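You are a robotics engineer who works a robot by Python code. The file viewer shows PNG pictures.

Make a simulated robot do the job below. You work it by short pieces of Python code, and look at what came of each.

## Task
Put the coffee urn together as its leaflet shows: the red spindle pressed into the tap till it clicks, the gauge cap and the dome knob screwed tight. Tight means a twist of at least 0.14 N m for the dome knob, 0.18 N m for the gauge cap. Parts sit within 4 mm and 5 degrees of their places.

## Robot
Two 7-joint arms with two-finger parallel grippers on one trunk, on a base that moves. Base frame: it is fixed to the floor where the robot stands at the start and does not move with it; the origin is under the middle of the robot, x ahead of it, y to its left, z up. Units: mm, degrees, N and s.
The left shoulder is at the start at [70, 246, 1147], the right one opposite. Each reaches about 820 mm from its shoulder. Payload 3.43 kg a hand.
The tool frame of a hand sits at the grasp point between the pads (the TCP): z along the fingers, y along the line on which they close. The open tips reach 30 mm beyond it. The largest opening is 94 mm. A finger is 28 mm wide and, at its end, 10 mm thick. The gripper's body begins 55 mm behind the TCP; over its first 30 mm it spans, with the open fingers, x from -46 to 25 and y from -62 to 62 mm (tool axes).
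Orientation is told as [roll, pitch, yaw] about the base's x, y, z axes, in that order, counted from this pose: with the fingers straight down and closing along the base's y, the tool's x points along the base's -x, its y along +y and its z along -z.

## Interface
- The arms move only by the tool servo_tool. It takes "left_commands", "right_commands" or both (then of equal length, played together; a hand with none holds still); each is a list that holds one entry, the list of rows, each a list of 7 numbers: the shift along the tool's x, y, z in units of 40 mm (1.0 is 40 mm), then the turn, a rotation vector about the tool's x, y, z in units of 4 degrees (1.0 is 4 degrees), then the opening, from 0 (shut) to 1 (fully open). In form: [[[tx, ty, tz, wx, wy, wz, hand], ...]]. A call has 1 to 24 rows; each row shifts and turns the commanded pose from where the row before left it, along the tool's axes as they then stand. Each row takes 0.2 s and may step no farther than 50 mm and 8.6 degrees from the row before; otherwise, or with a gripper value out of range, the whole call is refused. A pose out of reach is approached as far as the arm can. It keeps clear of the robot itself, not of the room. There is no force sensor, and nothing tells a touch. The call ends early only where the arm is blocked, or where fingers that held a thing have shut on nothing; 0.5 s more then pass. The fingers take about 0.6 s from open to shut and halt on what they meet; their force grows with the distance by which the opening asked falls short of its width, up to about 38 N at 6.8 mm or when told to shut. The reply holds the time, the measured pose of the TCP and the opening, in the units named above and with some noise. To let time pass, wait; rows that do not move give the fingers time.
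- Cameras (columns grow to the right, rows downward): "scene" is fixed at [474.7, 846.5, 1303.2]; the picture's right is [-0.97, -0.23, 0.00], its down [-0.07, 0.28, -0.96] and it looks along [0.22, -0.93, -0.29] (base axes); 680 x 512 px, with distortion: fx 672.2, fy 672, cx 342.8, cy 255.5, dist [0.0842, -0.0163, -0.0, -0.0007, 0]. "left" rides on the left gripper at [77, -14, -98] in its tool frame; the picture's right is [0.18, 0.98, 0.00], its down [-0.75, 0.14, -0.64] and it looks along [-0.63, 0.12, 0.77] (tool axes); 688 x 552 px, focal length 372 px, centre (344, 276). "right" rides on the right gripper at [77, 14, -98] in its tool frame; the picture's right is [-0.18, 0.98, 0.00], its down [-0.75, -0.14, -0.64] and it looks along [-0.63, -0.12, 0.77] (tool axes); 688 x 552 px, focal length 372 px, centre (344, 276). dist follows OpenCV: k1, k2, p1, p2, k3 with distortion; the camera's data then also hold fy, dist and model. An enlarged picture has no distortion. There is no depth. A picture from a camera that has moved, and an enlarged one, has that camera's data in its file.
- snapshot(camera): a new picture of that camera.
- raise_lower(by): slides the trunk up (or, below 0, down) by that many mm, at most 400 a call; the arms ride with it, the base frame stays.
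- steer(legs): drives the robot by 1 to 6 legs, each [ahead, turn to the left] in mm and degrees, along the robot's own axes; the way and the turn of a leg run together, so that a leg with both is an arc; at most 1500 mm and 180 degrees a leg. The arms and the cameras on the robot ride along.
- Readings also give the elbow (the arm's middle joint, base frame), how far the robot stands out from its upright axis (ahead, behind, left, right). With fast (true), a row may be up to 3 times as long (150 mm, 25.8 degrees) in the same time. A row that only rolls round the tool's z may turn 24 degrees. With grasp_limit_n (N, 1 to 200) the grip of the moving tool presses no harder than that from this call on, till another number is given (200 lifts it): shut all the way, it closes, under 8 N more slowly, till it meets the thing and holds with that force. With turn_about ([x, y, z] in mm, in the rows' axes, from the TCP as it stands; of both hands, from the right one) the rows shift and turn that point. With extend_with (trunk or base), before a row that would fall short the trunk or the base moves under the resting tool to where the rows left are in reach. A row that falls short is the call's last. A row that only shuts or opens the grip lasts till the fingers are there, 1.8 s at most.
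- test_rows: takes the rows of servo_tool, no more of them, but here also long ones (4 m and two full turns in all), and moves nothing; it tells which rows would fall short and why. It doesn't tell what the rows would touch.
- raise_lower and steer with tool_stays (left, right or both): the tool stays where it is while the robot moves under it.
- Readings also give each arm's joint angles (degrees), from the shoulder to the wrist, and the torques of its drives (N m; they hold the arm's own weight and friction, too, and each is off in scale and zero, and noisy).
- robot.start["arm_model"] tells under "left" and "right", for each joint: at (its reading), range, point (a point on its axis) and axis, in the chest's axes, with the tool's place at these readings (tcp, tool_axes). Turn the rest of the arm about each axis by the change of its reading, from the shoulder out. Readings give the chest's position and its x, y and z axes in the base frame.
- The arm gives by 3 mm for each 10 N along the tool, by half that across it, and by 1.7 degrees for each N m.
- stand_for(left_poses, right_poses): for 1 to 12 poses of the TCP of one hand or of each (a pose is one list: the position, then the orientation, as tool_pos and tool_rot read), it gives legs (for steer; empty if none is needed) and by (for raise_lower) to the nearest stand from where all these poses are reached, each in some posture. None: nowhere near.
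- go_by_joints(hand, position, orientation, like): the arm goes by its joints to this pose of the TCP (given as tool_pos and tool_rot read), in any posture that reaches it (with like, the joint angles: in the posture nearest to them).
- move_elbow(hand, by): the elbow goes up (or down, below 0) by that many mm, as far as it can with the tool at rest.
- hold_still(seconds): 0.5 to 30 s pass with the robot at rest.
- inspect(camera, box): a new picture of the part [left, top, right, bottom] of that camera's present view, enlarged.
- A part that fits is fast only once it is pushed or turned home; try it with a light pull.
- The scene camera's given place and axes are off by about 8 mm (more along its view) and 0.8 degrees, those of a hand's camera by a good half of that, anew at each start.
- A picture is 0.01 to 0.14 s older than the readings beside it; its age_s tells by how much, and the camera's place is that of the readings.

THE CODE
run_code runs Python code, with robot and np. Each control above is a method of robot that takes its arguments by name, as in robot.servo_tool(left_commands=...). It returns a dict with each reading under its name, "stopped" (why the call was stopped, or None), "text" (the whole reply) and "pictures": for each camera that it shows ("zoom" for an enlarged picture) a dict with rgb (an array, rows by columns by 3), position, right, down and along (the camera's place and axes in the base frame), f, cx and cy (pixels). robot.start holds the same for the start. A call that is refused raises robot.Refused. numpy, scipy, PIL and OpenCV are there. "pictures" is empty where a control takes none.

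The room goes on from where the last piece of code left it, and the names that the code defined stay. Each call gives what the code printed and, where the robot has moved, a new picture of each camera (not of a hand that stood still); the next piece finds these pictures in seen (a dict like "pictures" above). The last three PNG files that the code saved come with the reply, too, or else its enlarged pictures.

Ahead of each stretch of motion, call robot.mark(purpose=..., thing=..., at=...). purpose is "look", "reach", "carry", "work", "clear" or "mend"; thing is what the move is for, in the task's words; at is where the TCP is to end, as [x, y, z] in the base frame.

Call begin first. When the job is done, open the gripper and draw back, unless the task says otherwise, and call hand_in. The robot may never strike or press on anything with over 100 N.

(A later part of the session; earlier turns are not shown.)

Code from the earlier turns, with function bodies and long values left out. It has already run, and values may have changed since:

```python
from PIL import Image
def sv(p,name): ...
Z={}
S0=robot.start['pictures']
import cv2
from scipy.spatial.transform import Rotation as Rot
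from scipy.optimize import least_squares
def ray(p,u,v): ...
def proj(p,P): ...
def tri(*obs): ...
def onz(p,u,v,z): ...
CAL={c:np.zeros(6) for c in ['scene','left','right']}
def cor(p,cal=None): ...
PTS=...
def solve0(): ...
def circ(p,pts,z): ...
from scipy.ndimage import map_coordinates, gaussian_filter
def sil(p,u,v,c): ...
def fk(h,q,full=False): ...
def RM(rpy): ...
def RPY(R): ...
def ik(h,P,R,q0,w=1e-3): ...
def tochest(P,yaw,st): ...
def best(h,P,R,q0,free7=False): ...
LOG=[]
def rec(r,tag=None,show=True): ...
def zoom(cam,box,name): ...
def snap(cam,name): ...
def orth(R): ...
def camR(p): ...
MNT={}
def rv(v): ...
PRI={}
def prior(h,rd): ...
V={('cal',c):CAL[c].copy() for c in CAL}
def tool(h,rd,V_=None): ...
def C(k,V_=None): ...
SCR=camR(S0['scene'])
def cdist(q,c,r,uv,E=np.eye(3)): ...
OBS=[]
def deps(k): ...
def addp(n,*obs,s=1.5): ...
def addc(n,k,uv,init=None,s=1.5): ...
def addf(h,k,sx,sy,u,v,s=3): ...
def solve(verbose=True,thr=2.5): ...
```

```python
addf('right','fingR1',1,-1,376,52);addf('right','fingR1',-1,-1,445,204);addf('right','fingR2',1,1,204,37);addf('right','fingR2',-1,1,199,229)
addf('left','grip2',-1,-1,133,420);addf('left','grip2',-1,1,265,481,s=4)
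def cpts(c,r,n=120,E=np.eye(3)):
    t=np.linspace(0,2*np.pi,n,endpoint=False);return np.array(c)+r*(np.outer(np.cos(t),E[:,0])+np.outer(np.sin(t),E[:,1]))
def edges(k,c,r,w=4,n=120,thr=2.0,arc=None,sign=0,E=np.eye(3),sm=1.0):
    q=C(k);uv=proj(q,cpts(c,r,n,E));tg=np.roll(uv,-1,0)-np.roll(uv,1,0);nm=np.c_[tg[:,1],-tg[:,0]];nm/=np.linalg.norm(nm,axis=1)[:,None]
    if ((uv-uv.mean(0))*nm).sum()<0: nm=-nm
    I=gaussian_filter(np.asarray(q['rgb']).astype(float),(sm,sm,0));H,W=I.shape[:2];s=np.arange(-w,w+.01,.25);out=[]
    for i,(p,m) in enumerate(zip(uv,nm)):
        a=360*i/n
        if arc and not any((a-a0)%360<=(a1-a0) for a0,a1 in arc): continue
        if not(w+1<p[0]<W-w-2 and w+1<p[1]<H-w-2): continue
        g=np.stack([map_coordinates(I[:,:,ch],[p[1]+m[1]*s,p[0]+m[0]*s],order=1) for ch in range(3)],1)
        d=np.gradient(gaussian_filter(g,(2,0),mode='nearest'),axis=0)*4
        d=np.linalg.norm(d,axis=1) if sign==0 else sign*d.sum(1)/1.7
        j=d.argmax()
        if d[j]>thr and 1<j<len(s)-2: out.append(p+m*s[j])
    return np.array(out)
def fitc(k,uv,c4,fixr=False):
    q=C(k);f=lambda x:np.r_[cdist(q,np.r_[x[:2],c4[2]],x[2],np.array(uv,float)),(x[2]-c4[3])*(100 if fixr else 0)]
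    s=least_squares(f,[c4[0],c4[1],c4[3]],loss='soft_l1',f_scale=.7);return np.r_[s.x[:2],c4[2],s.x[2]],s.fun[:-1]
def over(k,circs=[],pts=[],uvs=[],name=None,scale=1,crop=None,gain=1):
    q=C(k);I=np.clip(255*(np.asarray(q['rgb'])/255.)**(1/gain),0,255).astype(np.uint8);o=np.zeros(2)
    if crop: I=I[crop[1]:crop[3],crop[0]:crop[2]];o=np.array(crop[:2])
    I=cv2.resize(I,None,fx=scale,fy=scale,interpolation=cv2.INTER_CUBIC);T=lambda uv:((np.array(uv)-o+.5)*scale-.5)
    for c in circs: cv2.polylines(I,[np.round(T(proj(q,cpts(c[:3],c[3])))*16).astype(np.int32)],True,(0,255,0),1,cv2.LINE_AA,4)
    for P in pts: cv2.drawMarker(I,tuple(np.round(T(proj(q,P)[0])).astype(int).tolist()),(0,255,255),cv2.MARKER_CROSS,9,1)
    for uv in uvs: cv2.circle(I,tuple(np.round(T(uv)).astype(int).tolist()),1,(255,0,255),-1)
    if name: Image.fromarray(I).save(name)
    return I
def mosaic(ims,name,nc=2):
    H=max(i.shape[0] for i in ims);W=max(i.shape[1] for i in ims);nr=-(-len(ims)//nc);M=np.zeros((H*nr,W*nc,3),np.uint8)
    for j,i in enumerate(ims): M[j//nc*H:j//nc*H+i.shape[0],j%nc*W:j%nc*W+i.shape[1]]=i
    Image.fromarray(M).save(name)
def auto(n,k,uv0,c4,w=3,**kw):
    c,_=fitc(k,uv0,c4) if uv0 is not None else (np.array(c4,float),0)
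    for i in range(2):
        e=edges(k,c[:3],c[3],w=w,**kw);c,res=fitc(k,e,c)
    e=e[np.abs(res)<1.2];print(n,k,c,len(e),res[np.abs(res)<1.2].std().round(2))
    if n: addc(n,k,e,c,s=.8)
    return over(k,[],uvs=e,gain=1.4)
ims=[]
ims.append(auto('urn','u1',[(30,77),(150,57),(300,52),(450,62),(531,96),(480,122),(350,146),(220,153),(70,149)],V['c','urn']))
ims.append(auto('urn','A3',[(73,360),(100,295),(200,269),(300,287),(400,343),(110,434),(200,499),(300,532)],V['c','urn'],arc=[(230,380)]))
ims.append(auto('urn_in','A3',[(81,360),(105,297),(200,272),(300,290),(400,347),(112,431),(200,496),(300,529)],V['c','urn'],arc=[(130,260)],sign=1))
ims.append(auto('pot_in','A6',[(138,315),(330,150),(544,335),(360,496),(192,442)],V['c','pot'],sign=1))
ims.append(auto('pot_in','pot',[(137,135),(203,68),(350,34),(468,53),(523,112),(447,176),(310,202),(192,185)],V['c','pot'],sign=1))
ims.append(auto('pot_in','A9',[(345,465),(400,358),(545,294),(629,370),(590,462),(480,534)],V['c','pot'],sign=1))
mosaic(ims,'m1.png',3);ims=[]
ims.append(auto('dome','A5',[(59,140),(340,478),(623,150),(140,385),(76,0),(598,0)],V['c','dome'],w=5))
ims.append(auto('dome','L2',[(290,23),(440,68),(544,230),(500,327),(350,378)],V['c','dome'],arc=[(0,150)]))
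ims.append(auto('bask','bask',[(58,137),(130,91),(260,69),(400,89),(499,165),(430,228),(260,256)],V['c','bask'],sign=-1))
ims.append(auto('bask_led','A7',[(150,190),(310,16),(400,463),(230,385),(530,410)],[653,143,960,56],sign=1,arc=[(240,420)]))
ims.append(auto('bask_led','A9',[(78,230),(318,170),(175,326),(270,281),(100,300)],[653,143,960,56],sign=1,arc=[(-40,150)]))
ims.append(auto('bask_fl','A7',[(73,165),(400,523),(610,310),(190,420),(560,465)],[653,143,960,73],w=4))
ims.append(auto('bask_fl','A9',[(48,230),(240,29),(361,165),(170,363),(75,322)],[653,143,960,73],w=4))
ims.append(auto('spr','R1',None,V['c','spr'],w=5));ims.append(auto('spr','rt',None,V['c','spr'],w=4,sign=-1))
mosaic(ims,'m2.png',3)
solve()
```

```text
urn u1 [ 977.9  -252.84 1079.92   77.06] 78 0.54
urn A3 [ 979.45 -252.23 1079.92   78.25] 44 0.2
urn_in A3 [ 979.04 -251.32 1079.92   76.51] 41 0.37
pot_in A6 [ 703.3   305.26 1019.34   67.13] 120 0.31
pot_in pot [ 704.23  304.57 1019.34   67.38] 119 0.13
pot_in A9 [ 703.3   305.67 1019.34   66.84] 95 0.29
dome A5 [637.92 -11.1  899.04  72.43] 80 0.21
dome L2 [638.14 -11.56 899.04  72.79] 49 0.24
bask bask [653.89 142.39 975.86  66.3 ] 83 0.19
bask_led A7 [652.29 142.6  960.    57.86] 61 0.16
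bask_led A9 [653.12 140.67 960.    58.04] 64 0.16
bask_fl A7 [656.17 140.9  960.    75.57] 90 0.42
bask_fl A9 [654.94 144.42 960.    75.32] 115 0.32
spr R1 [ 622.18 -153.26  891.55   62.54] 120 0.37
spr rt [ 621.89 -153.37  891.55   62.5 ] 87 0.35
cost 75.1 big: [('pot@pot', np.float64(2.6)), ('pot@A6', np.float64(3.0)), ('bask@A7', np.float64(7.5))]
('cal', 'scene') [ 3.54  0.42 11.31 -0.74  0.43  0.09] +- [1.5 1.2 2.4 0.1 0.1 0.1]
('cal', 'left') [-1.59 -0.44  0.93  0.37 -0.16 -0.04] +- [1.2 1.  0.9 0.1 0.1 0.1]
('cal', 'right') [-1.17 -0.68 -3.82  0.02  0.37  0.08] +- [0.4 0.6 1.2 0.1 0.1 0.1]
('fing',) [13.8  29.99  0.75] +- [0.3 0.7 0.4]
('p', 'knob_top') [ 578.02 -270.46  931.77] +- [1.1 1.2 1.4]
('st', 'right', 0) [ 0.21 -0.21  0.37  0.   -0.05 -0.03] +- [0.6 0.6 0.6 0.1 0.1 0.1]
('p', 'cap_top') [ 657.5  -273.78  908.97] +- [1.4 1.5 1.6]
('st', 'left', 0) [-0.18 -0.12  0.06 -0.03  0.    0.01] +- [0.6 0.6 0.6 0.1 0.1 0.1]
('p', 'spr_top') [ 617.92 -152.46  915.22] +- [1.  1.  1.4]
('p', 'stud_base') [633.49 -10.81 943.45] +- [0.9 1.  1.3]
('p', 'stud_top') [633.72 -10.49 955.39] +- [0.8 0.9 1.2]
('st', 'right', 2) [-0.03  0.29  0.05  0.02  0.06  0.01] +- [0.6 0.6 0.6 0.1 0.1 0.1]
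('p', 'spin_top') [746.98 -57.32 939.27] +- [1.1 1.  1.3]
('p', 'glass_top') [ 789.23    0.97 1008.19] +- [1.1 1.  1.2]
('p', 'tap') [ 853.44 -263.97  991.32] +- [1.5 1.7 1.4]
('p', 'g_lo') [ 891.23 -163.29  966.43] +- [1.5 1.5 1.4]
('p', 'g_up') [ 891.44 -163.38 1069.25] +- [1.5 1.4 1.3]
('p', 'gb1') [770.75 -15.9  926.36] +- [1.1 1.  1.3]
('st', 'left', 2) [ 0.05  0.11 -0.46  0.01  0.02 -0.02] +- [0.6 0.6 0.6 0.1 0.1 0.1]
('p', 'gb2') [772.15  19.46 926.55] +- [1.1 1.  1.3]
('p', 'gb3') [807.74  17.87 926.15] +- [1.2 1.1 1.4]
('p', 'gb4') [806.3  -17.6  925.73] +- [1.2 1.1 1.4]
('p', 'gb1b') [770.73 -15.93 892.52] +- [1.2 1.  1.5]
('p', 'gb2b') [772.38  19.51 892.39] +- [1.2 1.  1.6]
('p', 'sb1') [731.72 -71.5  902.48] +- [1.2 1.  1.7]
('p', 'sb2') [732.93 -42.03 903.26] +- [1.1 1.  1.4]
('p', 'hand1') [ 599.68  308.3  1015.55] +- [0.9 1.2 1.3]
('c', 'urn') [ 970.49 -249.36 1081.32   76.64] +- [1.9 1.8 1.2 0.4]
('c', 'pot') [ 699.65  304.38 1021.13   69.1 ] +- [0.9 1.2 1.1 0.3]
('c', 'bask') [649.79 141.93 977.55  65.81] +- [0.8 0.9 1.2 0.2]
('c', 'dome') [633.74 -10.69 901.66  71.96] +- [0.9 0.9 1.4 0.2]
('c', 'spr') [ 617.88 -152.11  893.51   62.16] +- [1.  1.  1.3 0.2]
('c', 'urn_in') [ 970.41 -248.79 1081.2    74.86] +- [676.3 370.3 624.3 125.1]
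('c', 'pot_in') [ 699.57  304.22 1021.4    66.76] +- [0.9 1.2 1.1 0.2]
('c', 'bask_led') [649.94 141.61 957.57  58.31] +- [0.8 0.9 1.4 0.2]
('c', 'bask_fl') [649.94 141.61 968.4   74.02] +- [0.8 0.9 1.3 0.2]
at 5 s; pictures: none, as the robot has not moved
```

View /workdir/runs/start0/m1.png

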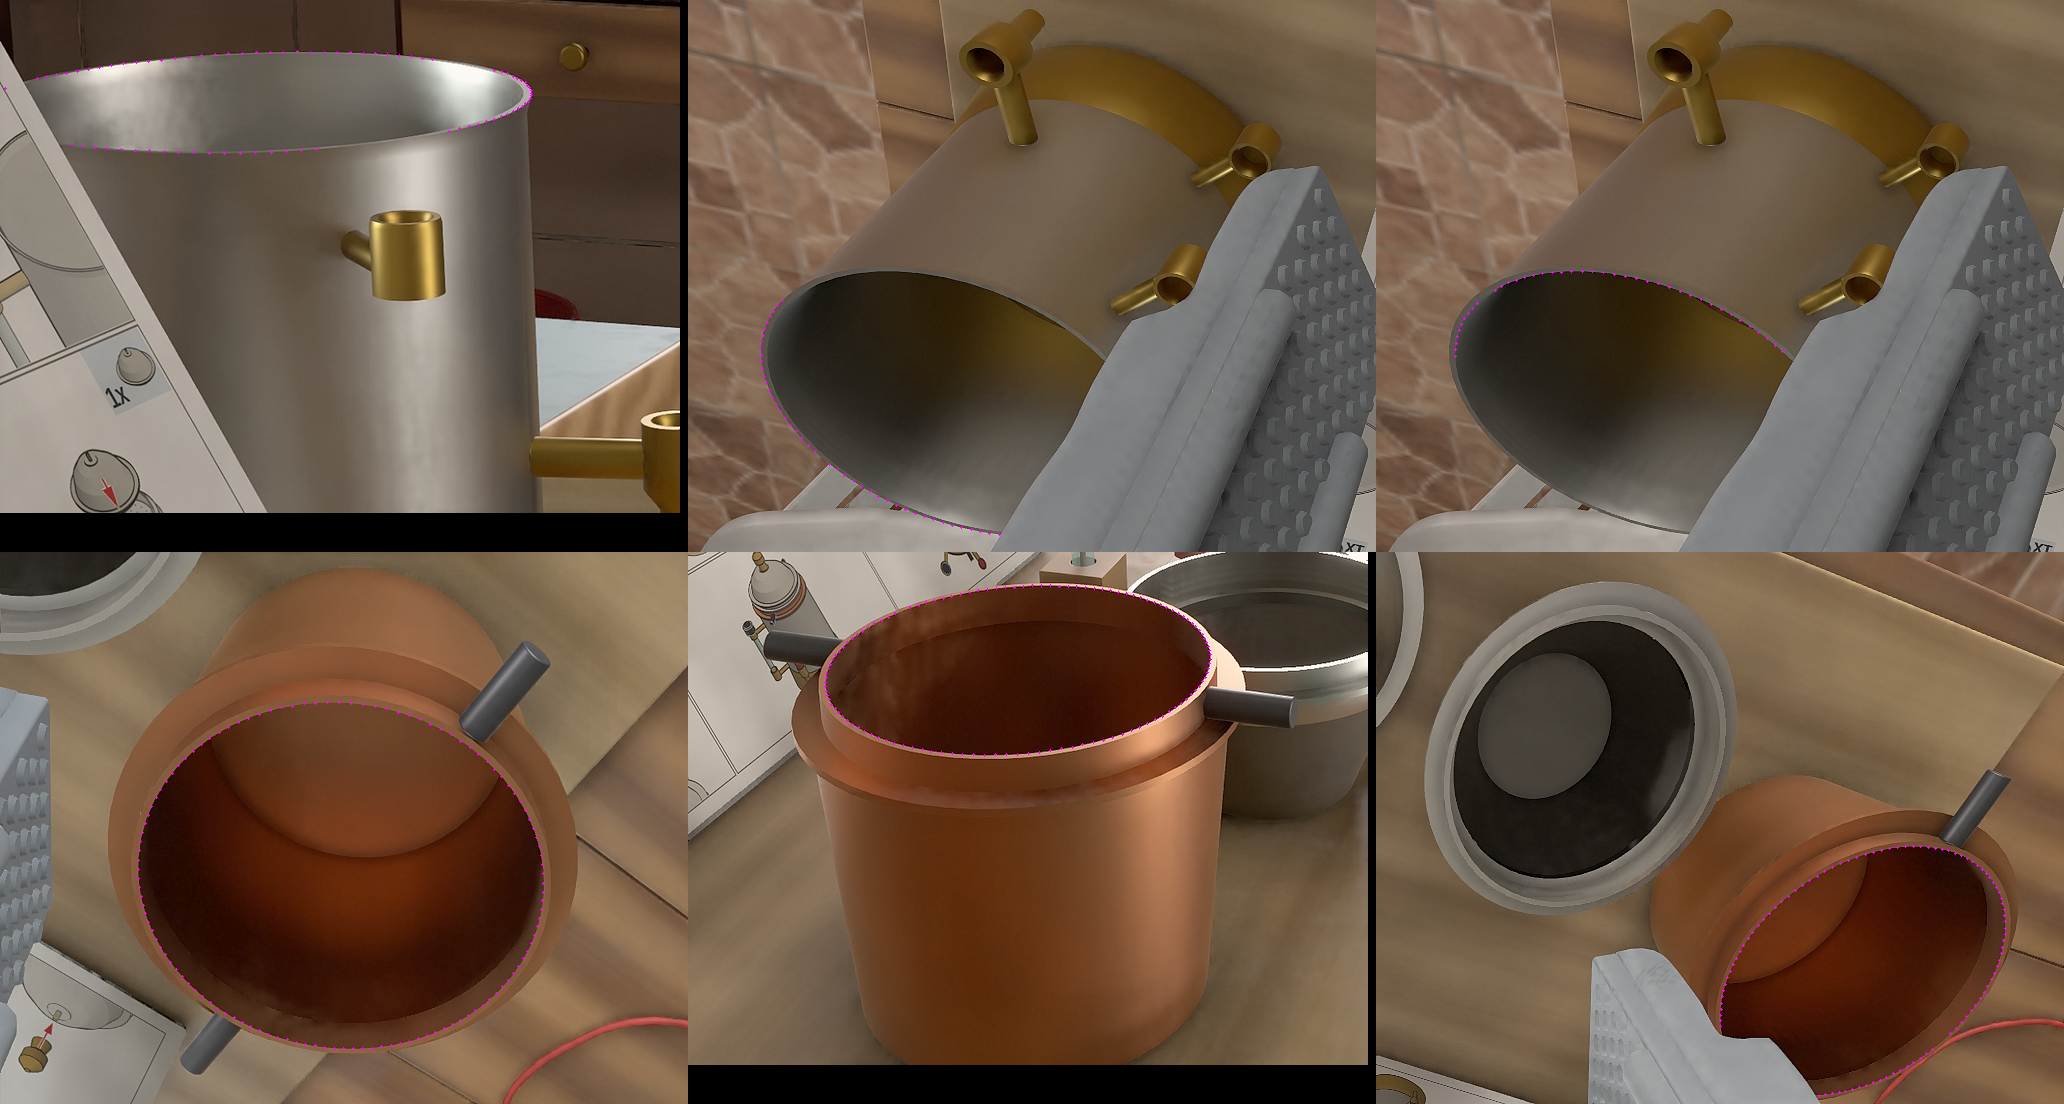

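```python
from scipy.interpolate import PchipInterpolator
OBS[:]=[o for o in OBS if o[0] not in('bask@A7','urn_in@A3')];V.pop(('c','urn_in'))
OPEN={'right':94.,'left':94.}
def cur(h='right'):
    P,R=tool(h,len(LOG)-1);return np.r_[P,RPY(R)]
def rows_for(h,wps,v=45,n=None,start=None,wmax=8,ease=(1,1)):
    W=[np.r_[cur(h) if start is None else start,OPEN[h]]]
    for w in wps: W.append(np.r_[w[:6],w[6] if len(w)>6 else W[-1][6]])
    W=np.array(W,float);m=lambda D:np.maximum(np.linalg.norm(D[:,:3],axis=1)/v,np.linalg.norm(D[:,3:6],axis=1)/wmax)
    s=np.r_[0,np.cumsum(np.maximum(m(np.diff(W,axis=0)),1e-3))]
    D=PchipInterpolator(s,W)(np.linspace(0,s[-1],400));L=np.r_[0,np.cumsum(m(np.diff(D,axis=0))+1e-9)]
    def prof(n):
        i=np.arange(n);a=np.ones(n)
        if ease[0]: a=np.minimum(a,(i+1)/2.5)
        if ease[1]: a=np.minimum(a,(n-i)/3)
        return a
    if n is None:
        n=1
        while prof(n).sum()<L[-1]: n+=1
    a=prof(n);l=np.r_[0,np.cumsum(a)]/a.sum()*L[-1]
    Q=np.stack([np.interp(l,L,D[:,j]) for j in range(7)],1);rows=[]
    for A_,B_ in zip(Q[:-1],Q[1:]):
        Ra,Rb=RM(A_[3:6]),RM(B_[3:6])
        rows.append([float(x) for x in np.r_[Ra.T@(B_[:3]-A_[:3])/40,np.degrees(Rot.from_matrix(Ra.T@Rb).as_rotvec())/4,np.clip(B_[6]/94,0,1)]])
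    return rows
def play(rows,tag=None,show=True,**kw):
    for i in range(0,len(rows),24):
        r=rec(robot.servo_tool(right_commands=[rows[i:i+24]],**kw),tag,show)
        OPEN['right']=rows[min(i+23,len(rows)-1)][6]*94
        if r['stopped']: print('STOPPED',r['stopped']);break
    return r
def go(wps,tag=None,v=45,test=False,n=None,**kw):
    rows=rows_for('right',wps,v,n)
    if test: print(len(rows),robot.test_rows(right_commands=[rows[:24]])['text']);return
    return play(rows,tag,**kw)
def chain(wps):
    W=[cur()]+[np.array(w[:6],float) for w in wps];rows=[]
    for A_,B_ in zip(W[:-1],W[1:]):
        Ra,Rb=RM(A_[3:6]),RM(B_[3:6]);rows.append([float(x) for x in np.r_[Ra.T@(B_[:3]-A_[:3])/40,np.degrees(Rot.from_matrix(Ra.T@Rb).as_rotvec())/4,.5]])
    print(robot.test_rows(right_commands=[rows])['text'])
def zat(cam,P,name,w=110):
    if cam=='scene': q=C('s0_s')
    else:
        Z['_t']=dict(Z['s0_'+cam[0]],rd=len(LOG)-1,cam=cam)
        if not any(p['cam']==cam and p['rd']==len(LOG)-1 for k,p in Z.items() if k!='_t'): t_=Z.pop('_t');snap(cam,f'auto{len(LOG)}{cam}');prior(cam,len(LOG)-1);Z['_t']=t_
        else: t_=Z.pop('_t');prior(cam,len(LOG)-1);Z['_t']=t_
        q=C('_t');Z.pop('_t')
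    u,v=proj(q,P)[0];H,W=q['rgb'].shape[:2];hh=w*H/W
    u=np.clip(u,w/2,W-w/2);v=np.clip(v,hh/2,H-hh/2)
    return zoom(cam,[u-w/2,v-hh/2,u+w/2,v+hh/2],name)
chain([[747,-57,1010,0,0,30],[747,-57,950,0,0,30],[747,-57,1000,0,0,30],[853,-264,1080,0,0,8],[853,-264,1035,0,0,8],[853,-264,1080,0,0,8],[789,1,1060,0,0,0],[789,1,1020,0,0,0],[789,1,1100,0,0,0],[891,-163,1220,0,0,0],[891,-163,1100,0,0,0],[657,-274,1000,0,0,60],[657,-274,925,0,0,60],[891,-163,1100,0,0,90],[891,-163,1100,0,0,0],[891,-163,1100,0,0,-60]])
go([[740,-54,1080,0,0,30,50],[747,-57.3,1000,0,0,30,46]],test=True)
```

```text
every row is in reach
11 every row is in reach
at 5 s; pictures: scene
```

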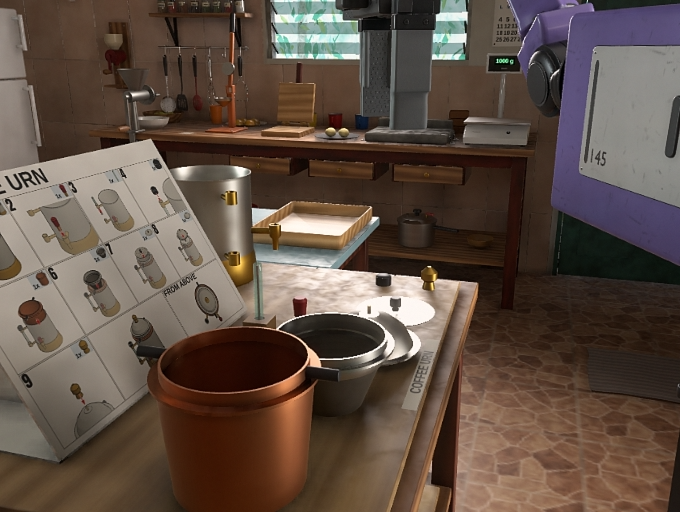

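```python
robot.mark(purpose="reach",thing="red spindle",at=[747,-57,950])
r=go([[738,-53,1080,0,0,30,50],[747,-57.3,990,0,0,30,46]],'s3')
print(list(r['pictures']))
zat('scene',[755,-57,965],'B1');zat('right',[747,-57.3,945],'B2',200)
P,T=tool('right',len(LOG)-1);w=r['right_gripper_width']/2+.75
for k in ['B1','B2']: print(k,proj(C(k),V['p','spin_top']),[(sx,sy,proj(C(k),P+T@np.array([sx*13.8,sy*w,30]))[0].round(0)) for sx in(1,-1) for sy in (1,-1)])
```

```text
7.6 stopped None pos [747.5, -56.8, 989.1] rot [0.0, 0.3, 30.0] w 47.0 
  q [115.8, 60.3, 48.0, 113.9, -62.8, -80.4, 65.4] tq [11.47, -3.3, 7.88, -1.15, -0.08, 0.14, 0.01] chest [222.0, 7.8, 1250.7]
[]
B1 [[374.52 361.79]] [(1, 1, array([454., 314.])), (1, -1, array([405., 248.])), (-1, 1, array([339., 327.])), (-1, -1, array([294., 259.]))]
B2 [[344.55 254.89]] [(1, 1, array([542., 194.])), (1, -1, array([120., 266.])), (-1, 1, array([561., 397.])), (-1, -1, array([183., 454.]))]
at 8 s; pictures: scene, right, 065_zoom.png, 067_zoom.png
```

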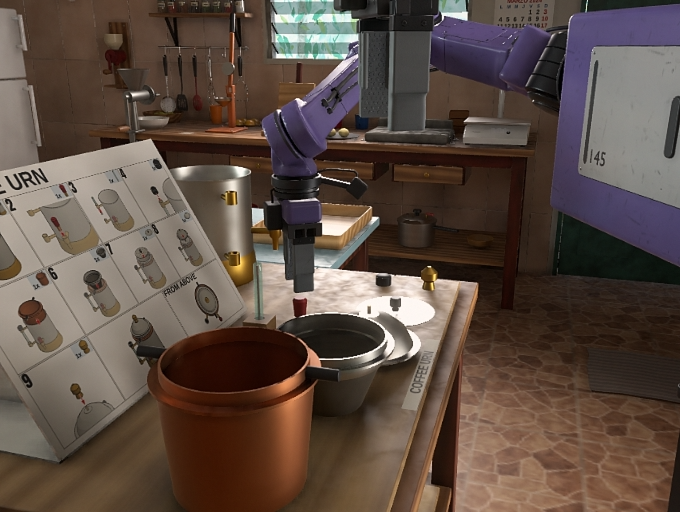

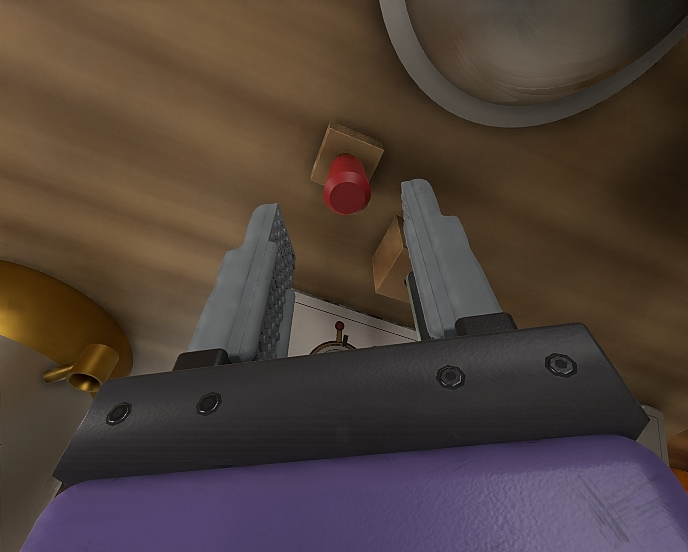

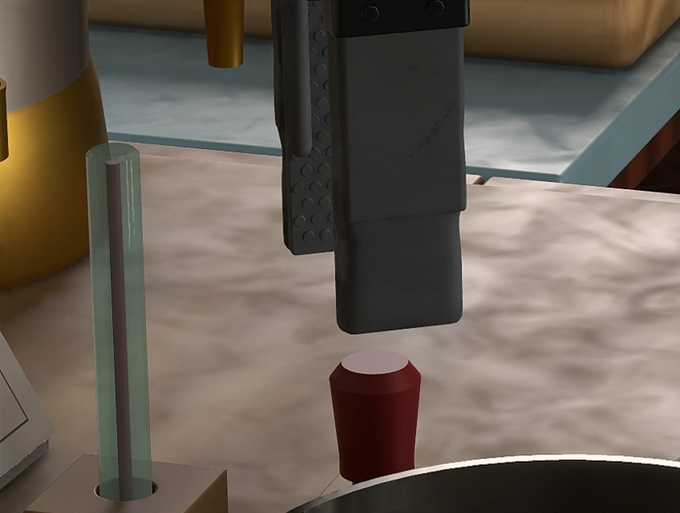

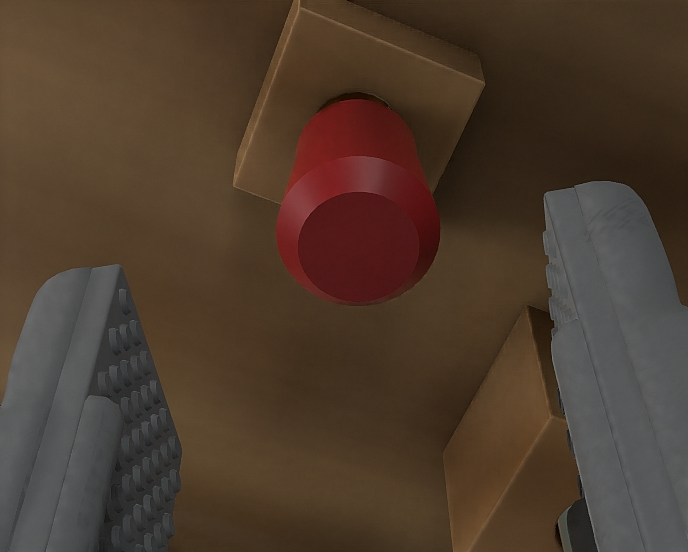

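```python
addp('spin_top',('B2',359,246),s=2);addp('sb1',('B2',298,6),s=3);addp('sb2',('B2',484,84),s=3);addp('gb1',('B2',553,414),s=3);addp('gb1b',('B2',528,307),s=3)
addf('right','B1',-1,-1,293,254,s=2);addf('right','B2',1,1,544,193);addf('right','B2',1,-1,120,265);addf('right','B2',-1,-1,182,453)
zat('right',V['p','g_lo'],'B3',115);zoom('right',[370,0,688,200],'B4')
solve(['right','scene','spin_top','tap','g_lo','glass_top',3])
print(proj(C('B3'),V['p','g_lo']))
I=auto('dome','B4',None,V['c','dome'],w=5)
```

```text
cost 63.6 big: [('pot@pot', np.float64(2.6)), ('pot@A6', np.float64(2.9))]
('cal', 'scene') [ 4.1   0.62 10.85 -0.76  0.41  0.07] +- [1.4 1.1 1.9 0.1 0.1 0.1]
('cal', 'right') [-1.45 -0.41 -3.52  0.08  0.47  0.07] +- [0.3 0.5 1.  0.1 0.1 0.1]
('p', 'spin_top') [746.4  -56.38 939.02] +- [0.7 0.6 1. ]
('p', 'glass_top') [ 788.77    1.8  1007.92] +- [0.7 0.7 0.9]
('p', 'tap') [ 853.01 -262.73  991.06] +- [1.  1.2 1.1]
('p', 'g_lo') [ 890.7  -162.14  966.16] +- [1.  1.  1.1]
('st', 'right', 3) [ 0.57 -0.55  0.53 -0.   -0.01 -0.  ] +- [0.6 0.6 0.6 0.1 0.1 0.1]
[[363.64 266.13]]
dome B4 [633.78  -9.97 901.54  71.64] 45 0.16
at 8 s; pictures: 069_zoom.png, 070_zoom.png
```

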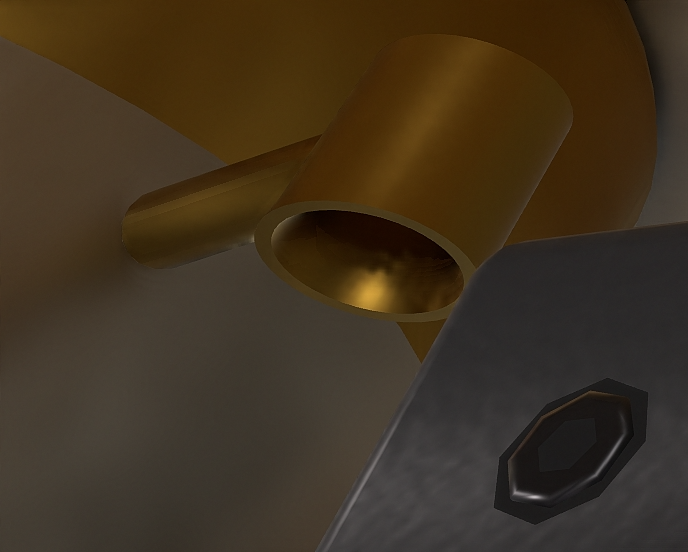

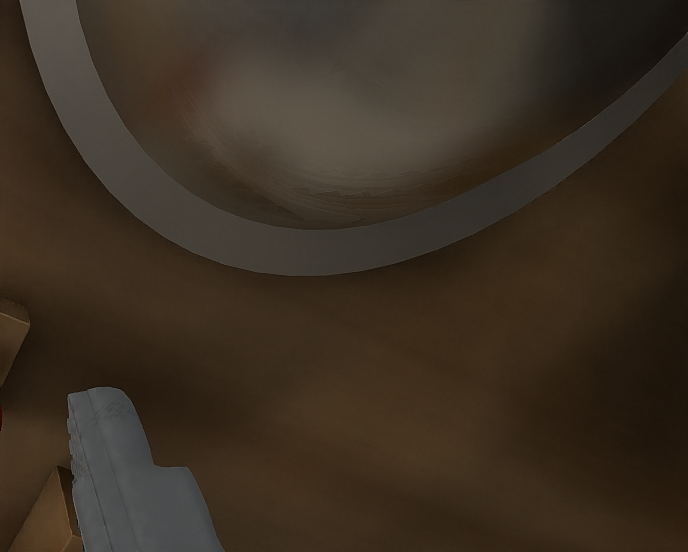

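```python
addp('g_lo',('B3',367.5,262),s=3);solve(['spin_top','tap','g_lo','g_up'])
sp=V['p','spin_top']
rows=rows_for('right',[[sp[0],sp[1],950,0,0,30,40]],v=20)
rows+=[[0,0,0,0,0,0,0]]
r=play(rows)
zat('scene',[755,-57,965],'C1');zat('right',[747,-57.3,925],'C2',200)
```

```text
cost 64.8 big: [('pot@pot', np.float64(2.6)), ('pot@A6', np.float64(2.9))]
('p', 'spin_top') [746.43 -56.41 939.03] +- [0.7 0.6 1. ]
('p', 'tap') [ 853.05 -262.89  991.11] +- [1.  1.1 1.1]
('p', 'g_lo') [ 890.8  -162.28  966.12] +- [1.  0.9 1. ]
('p', 'g_up') [ 891.07 -162.42 1069.01] +- [1.  1.  1.1]
9.2 stopped None pos [748.5, -54.6, 949.4] rot [0.2, -0.1, 30.0] w 20.1 
  q [110.9, 58.2, 46.4, 111.9, -68.5, -73.2, 64.0] tq [12.2, -2.08, 8.14, -0.77, 0.03, 0.11, -0.03] chest [222.0, 7.6, 1250.6]
at 9 s; pictures: scene, right, 072_zoom.png, 074_zoom.png
```

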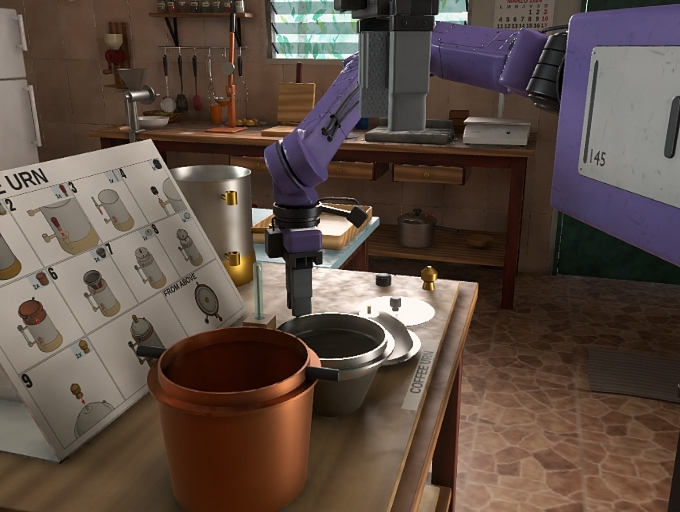

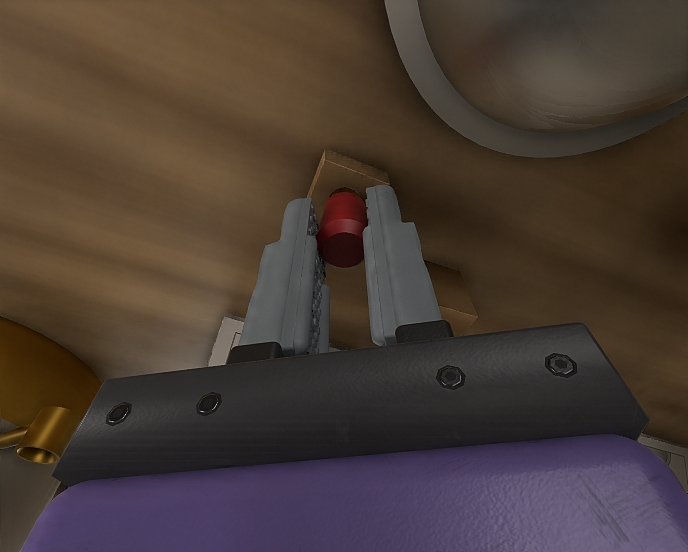

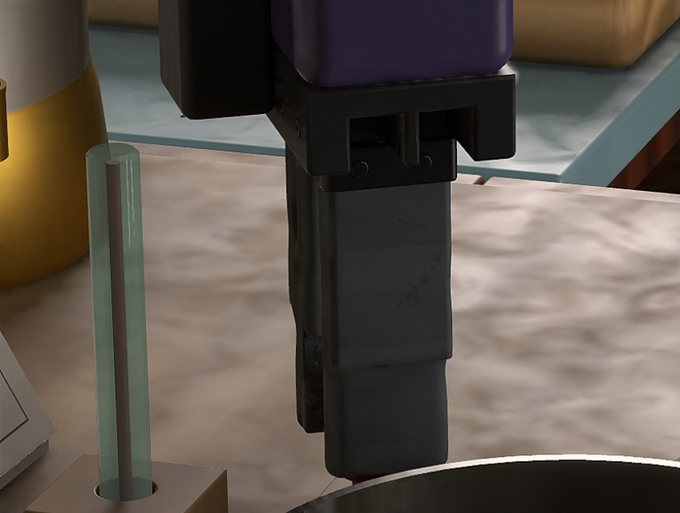

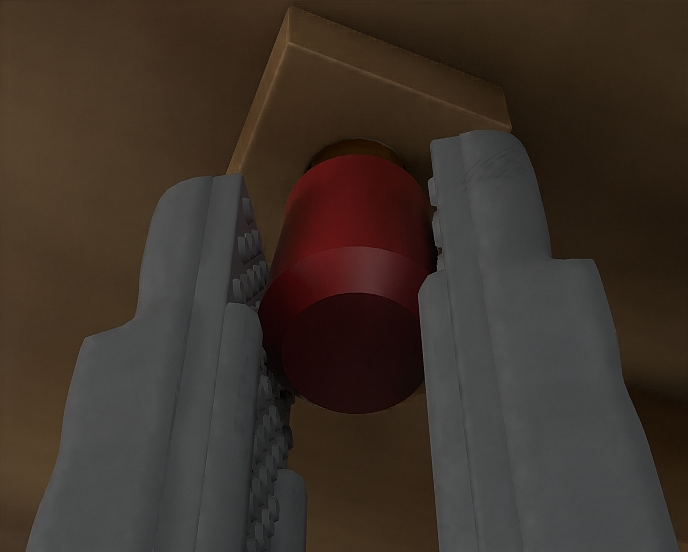

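```python
addp('sb1',('C2',289,42),s=3);addp('sb2',('C2',512,129),s=3)
solve([4]);print(cur(),prior('right',4)[0])
tp=V['p','tap'];c=cur()
robot.mark(purpose="carry",thing="red spindle",at=[tp[0],tp[1],1036])
r=go([[c[0],c[1],980,0,0,30],[790,-160,1055,0,0,19],[tp[0],tp[1],1062,0,0,8]],v=40)
zat('scene',tp+[0,0,20],'D1');zat('right',tp+[0,0,25],'D2',150)
P,T=tool('right',len(LOG)-1);w=r['right_gripper_width']/2+.75
for k in ['D1','D2']: print(k,proj(C(k),V['p','tap']),[(sx,sy,proj(C(k),P+T@np.array([sx*13.8,sy*w,30]))[0].round(0)) for sx in(1,-1) for sy in (1,-1)])
```

```text
cost 66.2 big: [('pot@pot', np.float64(2.6)), ('pot@A6', np.float64(2.9))]
('st', 'right', 4) [-0.13 -0.62 -0.16 -0.01  0.    0.  ] +- [0.5 0.5 0.7 0.1 0.1 0.1]
[747.85 -56.   948.86   0.22  -0.06  29.95] [747.98 -55.38 949.02]
11.8 stopped None pos [851.5, -264.1, 1065.6] rot [-0.1, -0.1, 8.1] w 20.1 
  q [134.6, 82.2, 41.7, 93.9, -52.5, -103.4, 57.6] tq [9.41, -9.98, 9.13, -1.25, -0.06, 0.12, -0.01] chest [222.0, 7.5, 1251.2]
D1 [[338.65 323.24]] [(1, 1, array([382., 181.])), (1, -1, array([395., 164.])), (-1, 1, array([286., 179.])), (-1, -1, array([300., 162.]))]
D2 [[340.23 164.44]] [(1, 1, array([426., 208.])), (1, -1, array([175., 251.])), (-1, 1, array([468., 474.])), (-1, -1, array([243., 508.]))]
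at 12 s; pictures: scene, right, 077_zoom.png, 079_zoom.png
```

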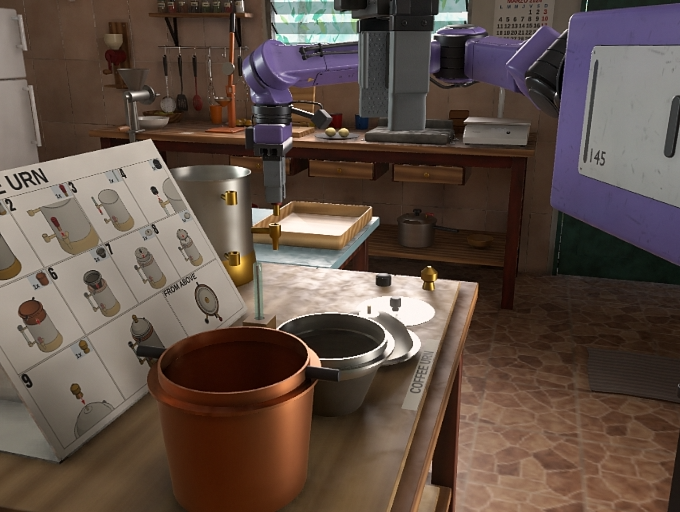

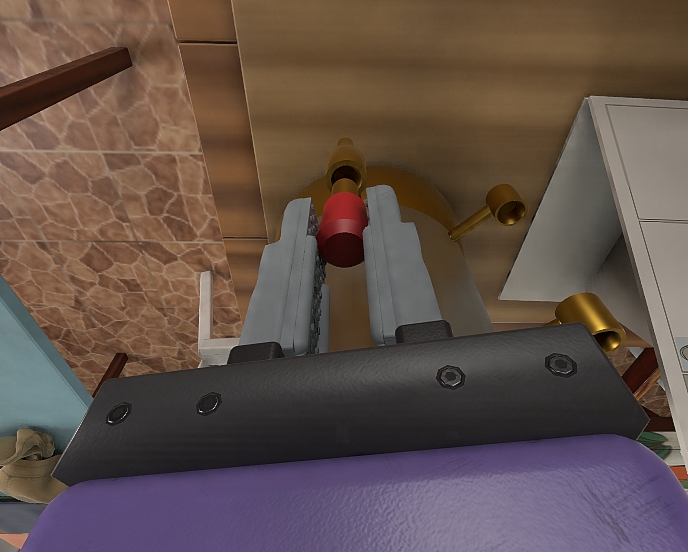

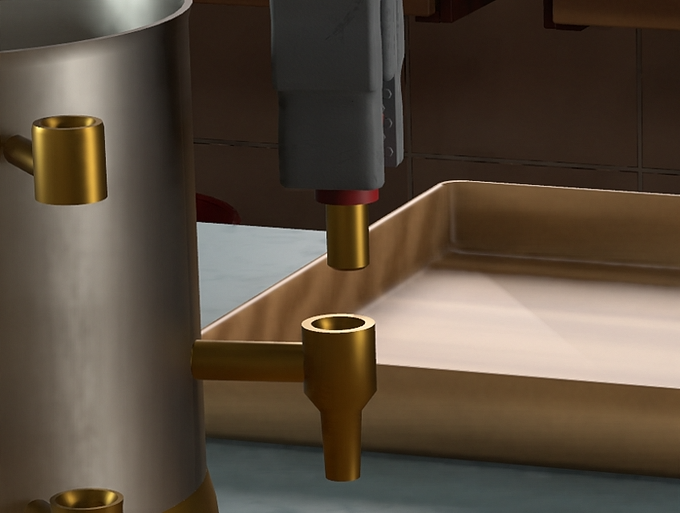

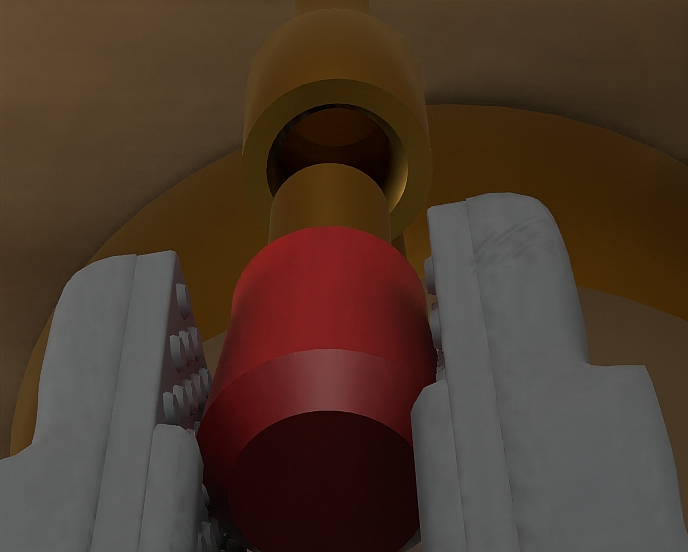

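```python
zat('right',V['p','g_up'],'D3',115);zat('right',V['p','g_lo'],'D4',115)
ims=[]
t4=np.r_[V['p','tap'],10.8]
ims.append(auto('tapc','D2',[(337,78),(242,165),(431,165),(270,105),(405,106)],t4,arc=[(60,310)],thr=.7))
ims.append(auto('tapc','D1',None,t4,w=2,sign=-1))
ims.append(auto('tapc','A1',None,t4,w=3,thr=.7))
ims.append(auto('stem','D2',[(331,162),(272,205),(388,205),(295,175),(368,176)],[851,-264,1008.5,6],arc=[(110,260)],thr=.7))
addc('stem','D1',[(327.5,263.5),(369.5,263.5),(348.5,268.7)],s=.7)
ims.append(auto('redb','D2',[(328,226),(233,300),(420,285),(265,248),(390,246)],[851,-264,1028.5,9],arc=[(110,260)],thr=.7))
addc('redb','D1',[(316.5,197),(378.5,197),(347.5,204.5)],s=.7)
addf('right','D1',1,-1,398,167,s=3)
mosaic(ims,'m1.png',3)
solve(['tapc','tap','stem','redb',5,'right','scene']);print(cur())
print(proj(C('D3'),V['p','g_up']),proj(C('D4'),V['p','g_lo']))
```

```text
tapc D2 [ 853.86 -262.68  991.26   10.52] 82 0.27
tapc D1 [ 853.58 -262.71  991.26   10.52] 120 0.2
tapc A1 [ 853.12 -262.45  991.26   10.5 ] 113 0.2
stem D2 [ 850.77 -263.56 1008.5     6.05] 50 0.12
redb D2 [ 850.24 -263.8  1028.5     8.98] 50 0.12
cost 72.7 big: [('pot@pot', np.float64(2.6)), ('pot@A6', np.float64(2.9))]
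('cal', 'scene') [ 4.13  0.69 10.01 -0.74  0.4   0.08] +- [1.3 1.1 1.6 0.  0.1 0.1]
('cal', 'right') [-1.57 -0.42 -3.94  0.05  0.51  0.05] +- [0.3 0.5 0.7 0.1 0.1 0.1]
('p', 'tap') [ 853.3  -262.29  991.42] +- [0.7 0.8 1. ]
('c', 'tapc') [ 853.41 -262.46  991.45   10.5 ] +- [0.6 0.6 0.9 0. ]
('st', 'right', 5) [-0.26  0.21 -0.29  0.01 -0.   -0.  ] +- [0.5 0.5 0.5 0.1 0.1 0.1]
('c', 'stem') [ 850.12 -263.34 1008.97    6.  ] +- [0.6 0.5 0.9 0.1]
('c', 'redb') [ 849.91 -263.58 1028.3     8.95] +- [0.6 0.5 0.9 0.1]
[ 851.33 -263.69 1065.21   -0.01   -0.08    8.1 ]
[[342.8  283.82]] [[339.26 280.91]]
at 12 s; pictures: none, as the robot has not moved
```

```python
ims=[]
for n,pn,ks in [('gupc','g_up',['D3','u1','D1']),('gloc','g_lo',['D4','u2','B3'])]:
    for k in ks: ims.append(over(k,[np.r_[V['p',pn],9.7]],gain=1.3))
mosaic([ims[0],ims[3]],'m1.png',2)
```

```text
at 12 s; pictures: m1.png
```

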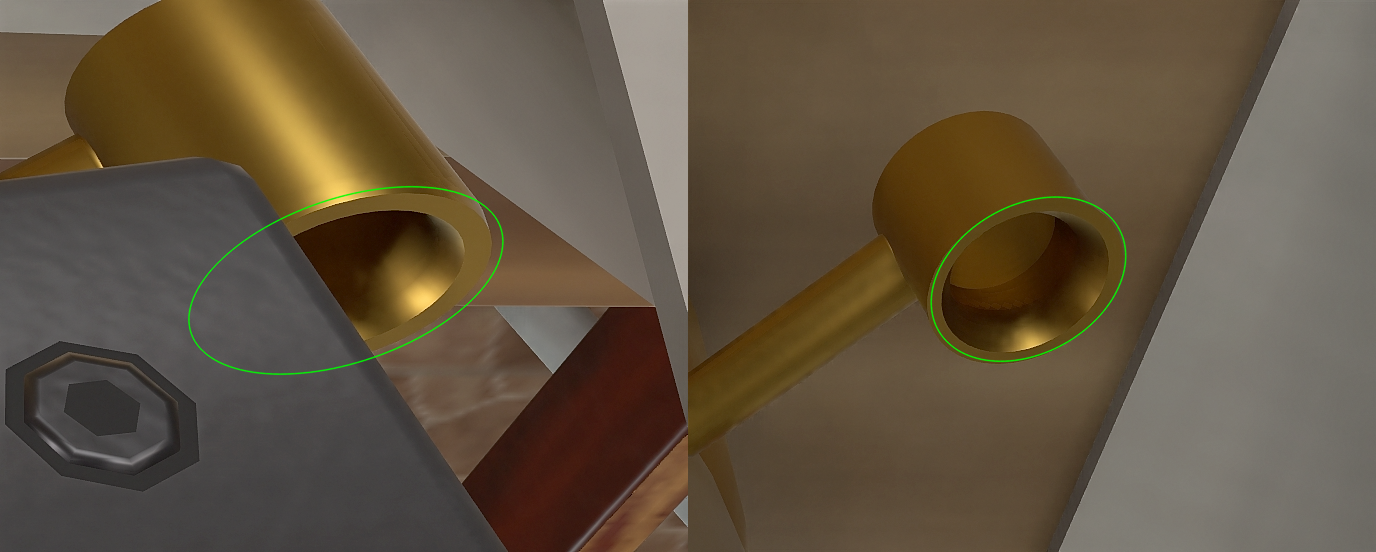

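```python
g4=np.r_[V['p','g_up'],9.7];l4=np.r_[V['p','g_lo'],9.7]
addc('gupc','D3',[(283,222),(340,200),(410,193),(470,207),(492,243),(460,302),(380,350)],g4,s=2)
addc('gupc','u1',[(370,217.5),(440.5,217),(405,210.5),(405,224)],s=1)
addc('gloc','D4',[(239,300),(365,198),(436,258),(313,362),(395,328),(275,235)],l4,s=2)
addc('gloc','B3',[(254,238),(325,200),(410,220),(410,322),(310,298),(470,262)],s=2)
addc('gloc','u2',[(205.5,251.5),(276.5,251),(241,241),(241,262)],s=1)
solve(['gupc','gloc','tapc','stem','redb'])
for z in [946,948,950,952,954]: print(circ(C('D4'),[(265,285),(290,289),(330,277),(357,250),(367,222)],z))
c=cur();d=V['c','tapc'][:3]-V['c','stem'][:3];print(d)
def wrench(L=None):
    L=L or LOG[-1];P,T,ps,ax=fk('right',L['right_joint angles'],True);Rc=np.array(L['chest axes']).T
    return np.c_[np.cross(ax,(P-ps)/1000)@Rc.T,ax@Rc.T]
robot.mark(purpose="carry",thing="red spindle",at=[c[0]+d[0],c[1]+d[1],c[2]-30])
r=go([[c[0]+d[0],c[1]+d[1],c[2]-10,0,0,8],[c[0]+d[0],c[1]+d[1],c[2]-29,0,0,8]],v=7)
zat('scene',tp+[0,0,20],'E1');zat('right',tp+[0,0,10],'E2',150);print(cur())
```

```text
cost 76.9 big: [('pot@pot', np.float64(2.6)), ('pot@A6', np.float64(2.9))]
('c', 'tapc') [ 853.41 -262.46  991.46   10.51] +- [0.6 0.5 0.9 0. ]
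('c', 'stem') [ 850.12 -263.34 1008.97    6.  ] +- [0.6 0.5 0.9 0.1]
('c', 'redb') [ 849.93 -263.58 1028.3     8.96] +- [0.6 0.5 0.9 0.1]
('c', 'gupc') [ 891.32 -161.89 1069.36    9.18] +- [0.6 0.6 0.9 0.1]
('c', 'gloc') [ 891.19 -161.85  966.3     9.73] +- [0.6 0.5 0.9 0.1]
[ 897.42 -156.86  946.      6.79    0.04]
[ 896.26 -157.81  948.      6.73    0.04]
[ 895.1  -158.76  950.      6.67    0.04]
[ 893.94 -159.72  952.      6.61    0.04]
[ 892.79 -160.67  954.      6.55    0.04]
[  3.29   0.88 -17.52]
13.6 stopped None pos [854.8, -262.2, 1034.5] rot [-0.2, -0.3, 7.7] w 20.1 
  q [128.5, 81.6, 43.4, 93.5, -56.0, -97.3, 55.6] tq [9.06, -7.91, 8.34, -0.1, 0.35, 0.13, 0.05] chest [222.0, 8.0, 1250.6]
[ 853.84 -262.07 1034.43   -0.21   -0.3     7.69]
at 14 s; pictures: scene, right, 084_zoom.png, 086_zoom.png
```

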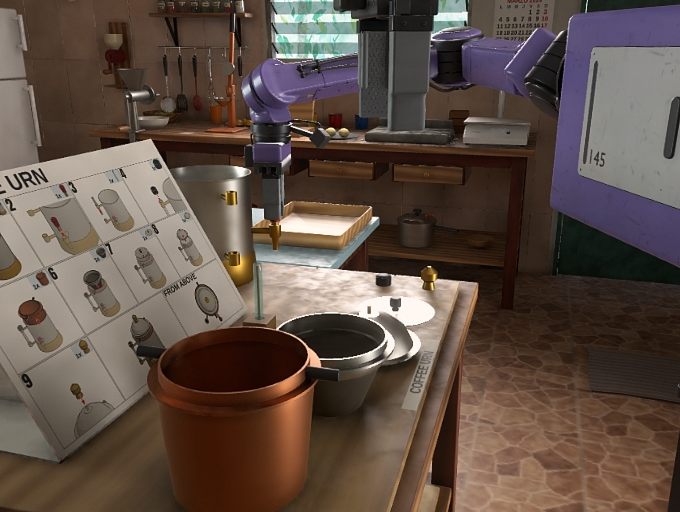

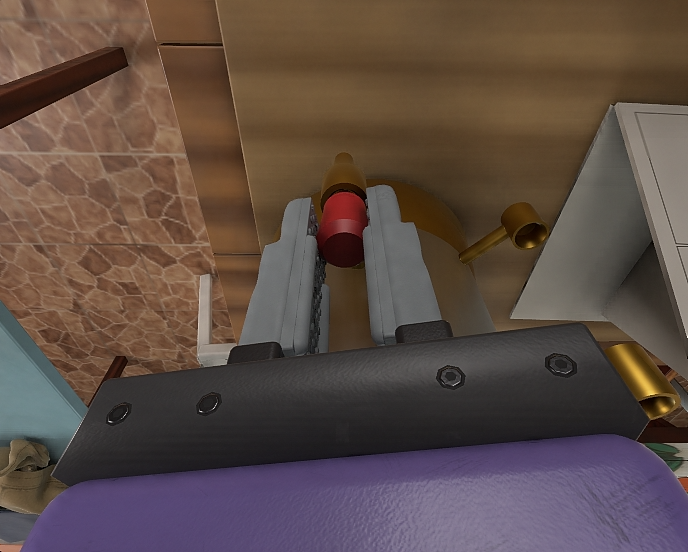

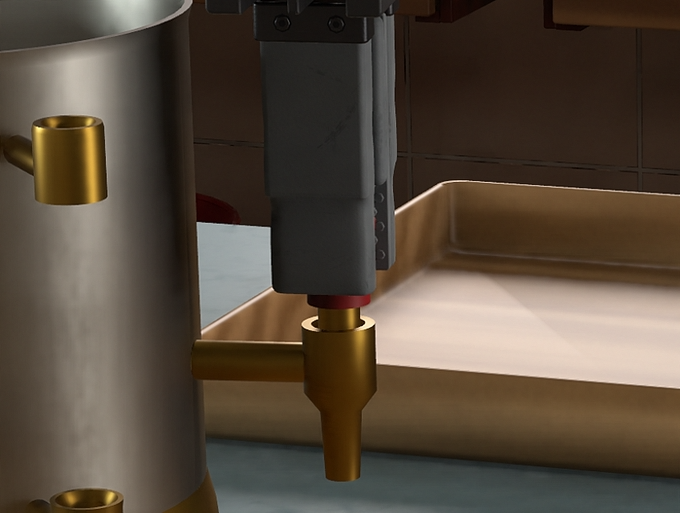

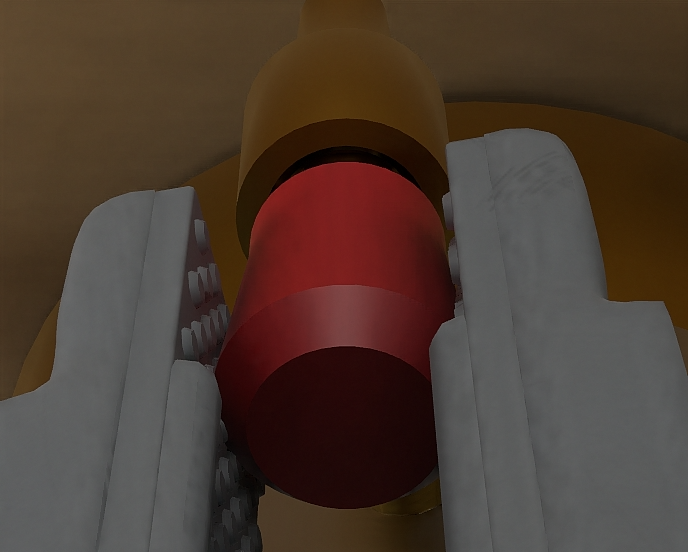

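```python
c=cur()
robot.mark(purpose="work",thing="red spindle",at=[c[0],c[1],c[2]-7])
def dz(mm,n=3,op=None):
    return [[0,0,mm/n/40,0,0,0,(OPEN['right'] if op is None else op)/94]]*n
r=play(dz(11,4))
zat('scene',tp+[0,0,20],'F1');zat('right',tp+[0,0,10],'F2',150);print(cur())
print(wrench())
```

```text
14.7 stopped None pos [855.3, -261.3, 1029.4] rot [-0.5, -0.4, 7.6] w 20.1 
  q [127.6, 80.9, 43.0, 93.0, -56.6, -95.8, 55.1] tq [5.18, -7.48, 5.1, 1.01, 1.22, 0.57, -0.01] chest [221.0, 7.3, 1251.4]
[ 854.9  -261.44 1029.43   -0.53   -0.39    7.62]
[[ 0.2   0.09  0.4   0.41 -0.91  0.  ]
 [-0.11 -0.25 -0.16  0.56  0.25 -0.79]
 [ 0.2   0.16  0.36  0.52 -0.85  0.1 ]
 [-0.2   0.31 -0.03  0.09  0.17  0.98]
 [-0.1   0.16 -0.    0.82  0.55 -0.17]
 [ 0.08  0.15 -0.    0.77 -0.4  -0.49]
 [ 0.   -0.    0.    0.01 -0.01 -1.  ]]
at 15 s; pictures: scene, right, 089_zoom.png, 091_zoom.png
```

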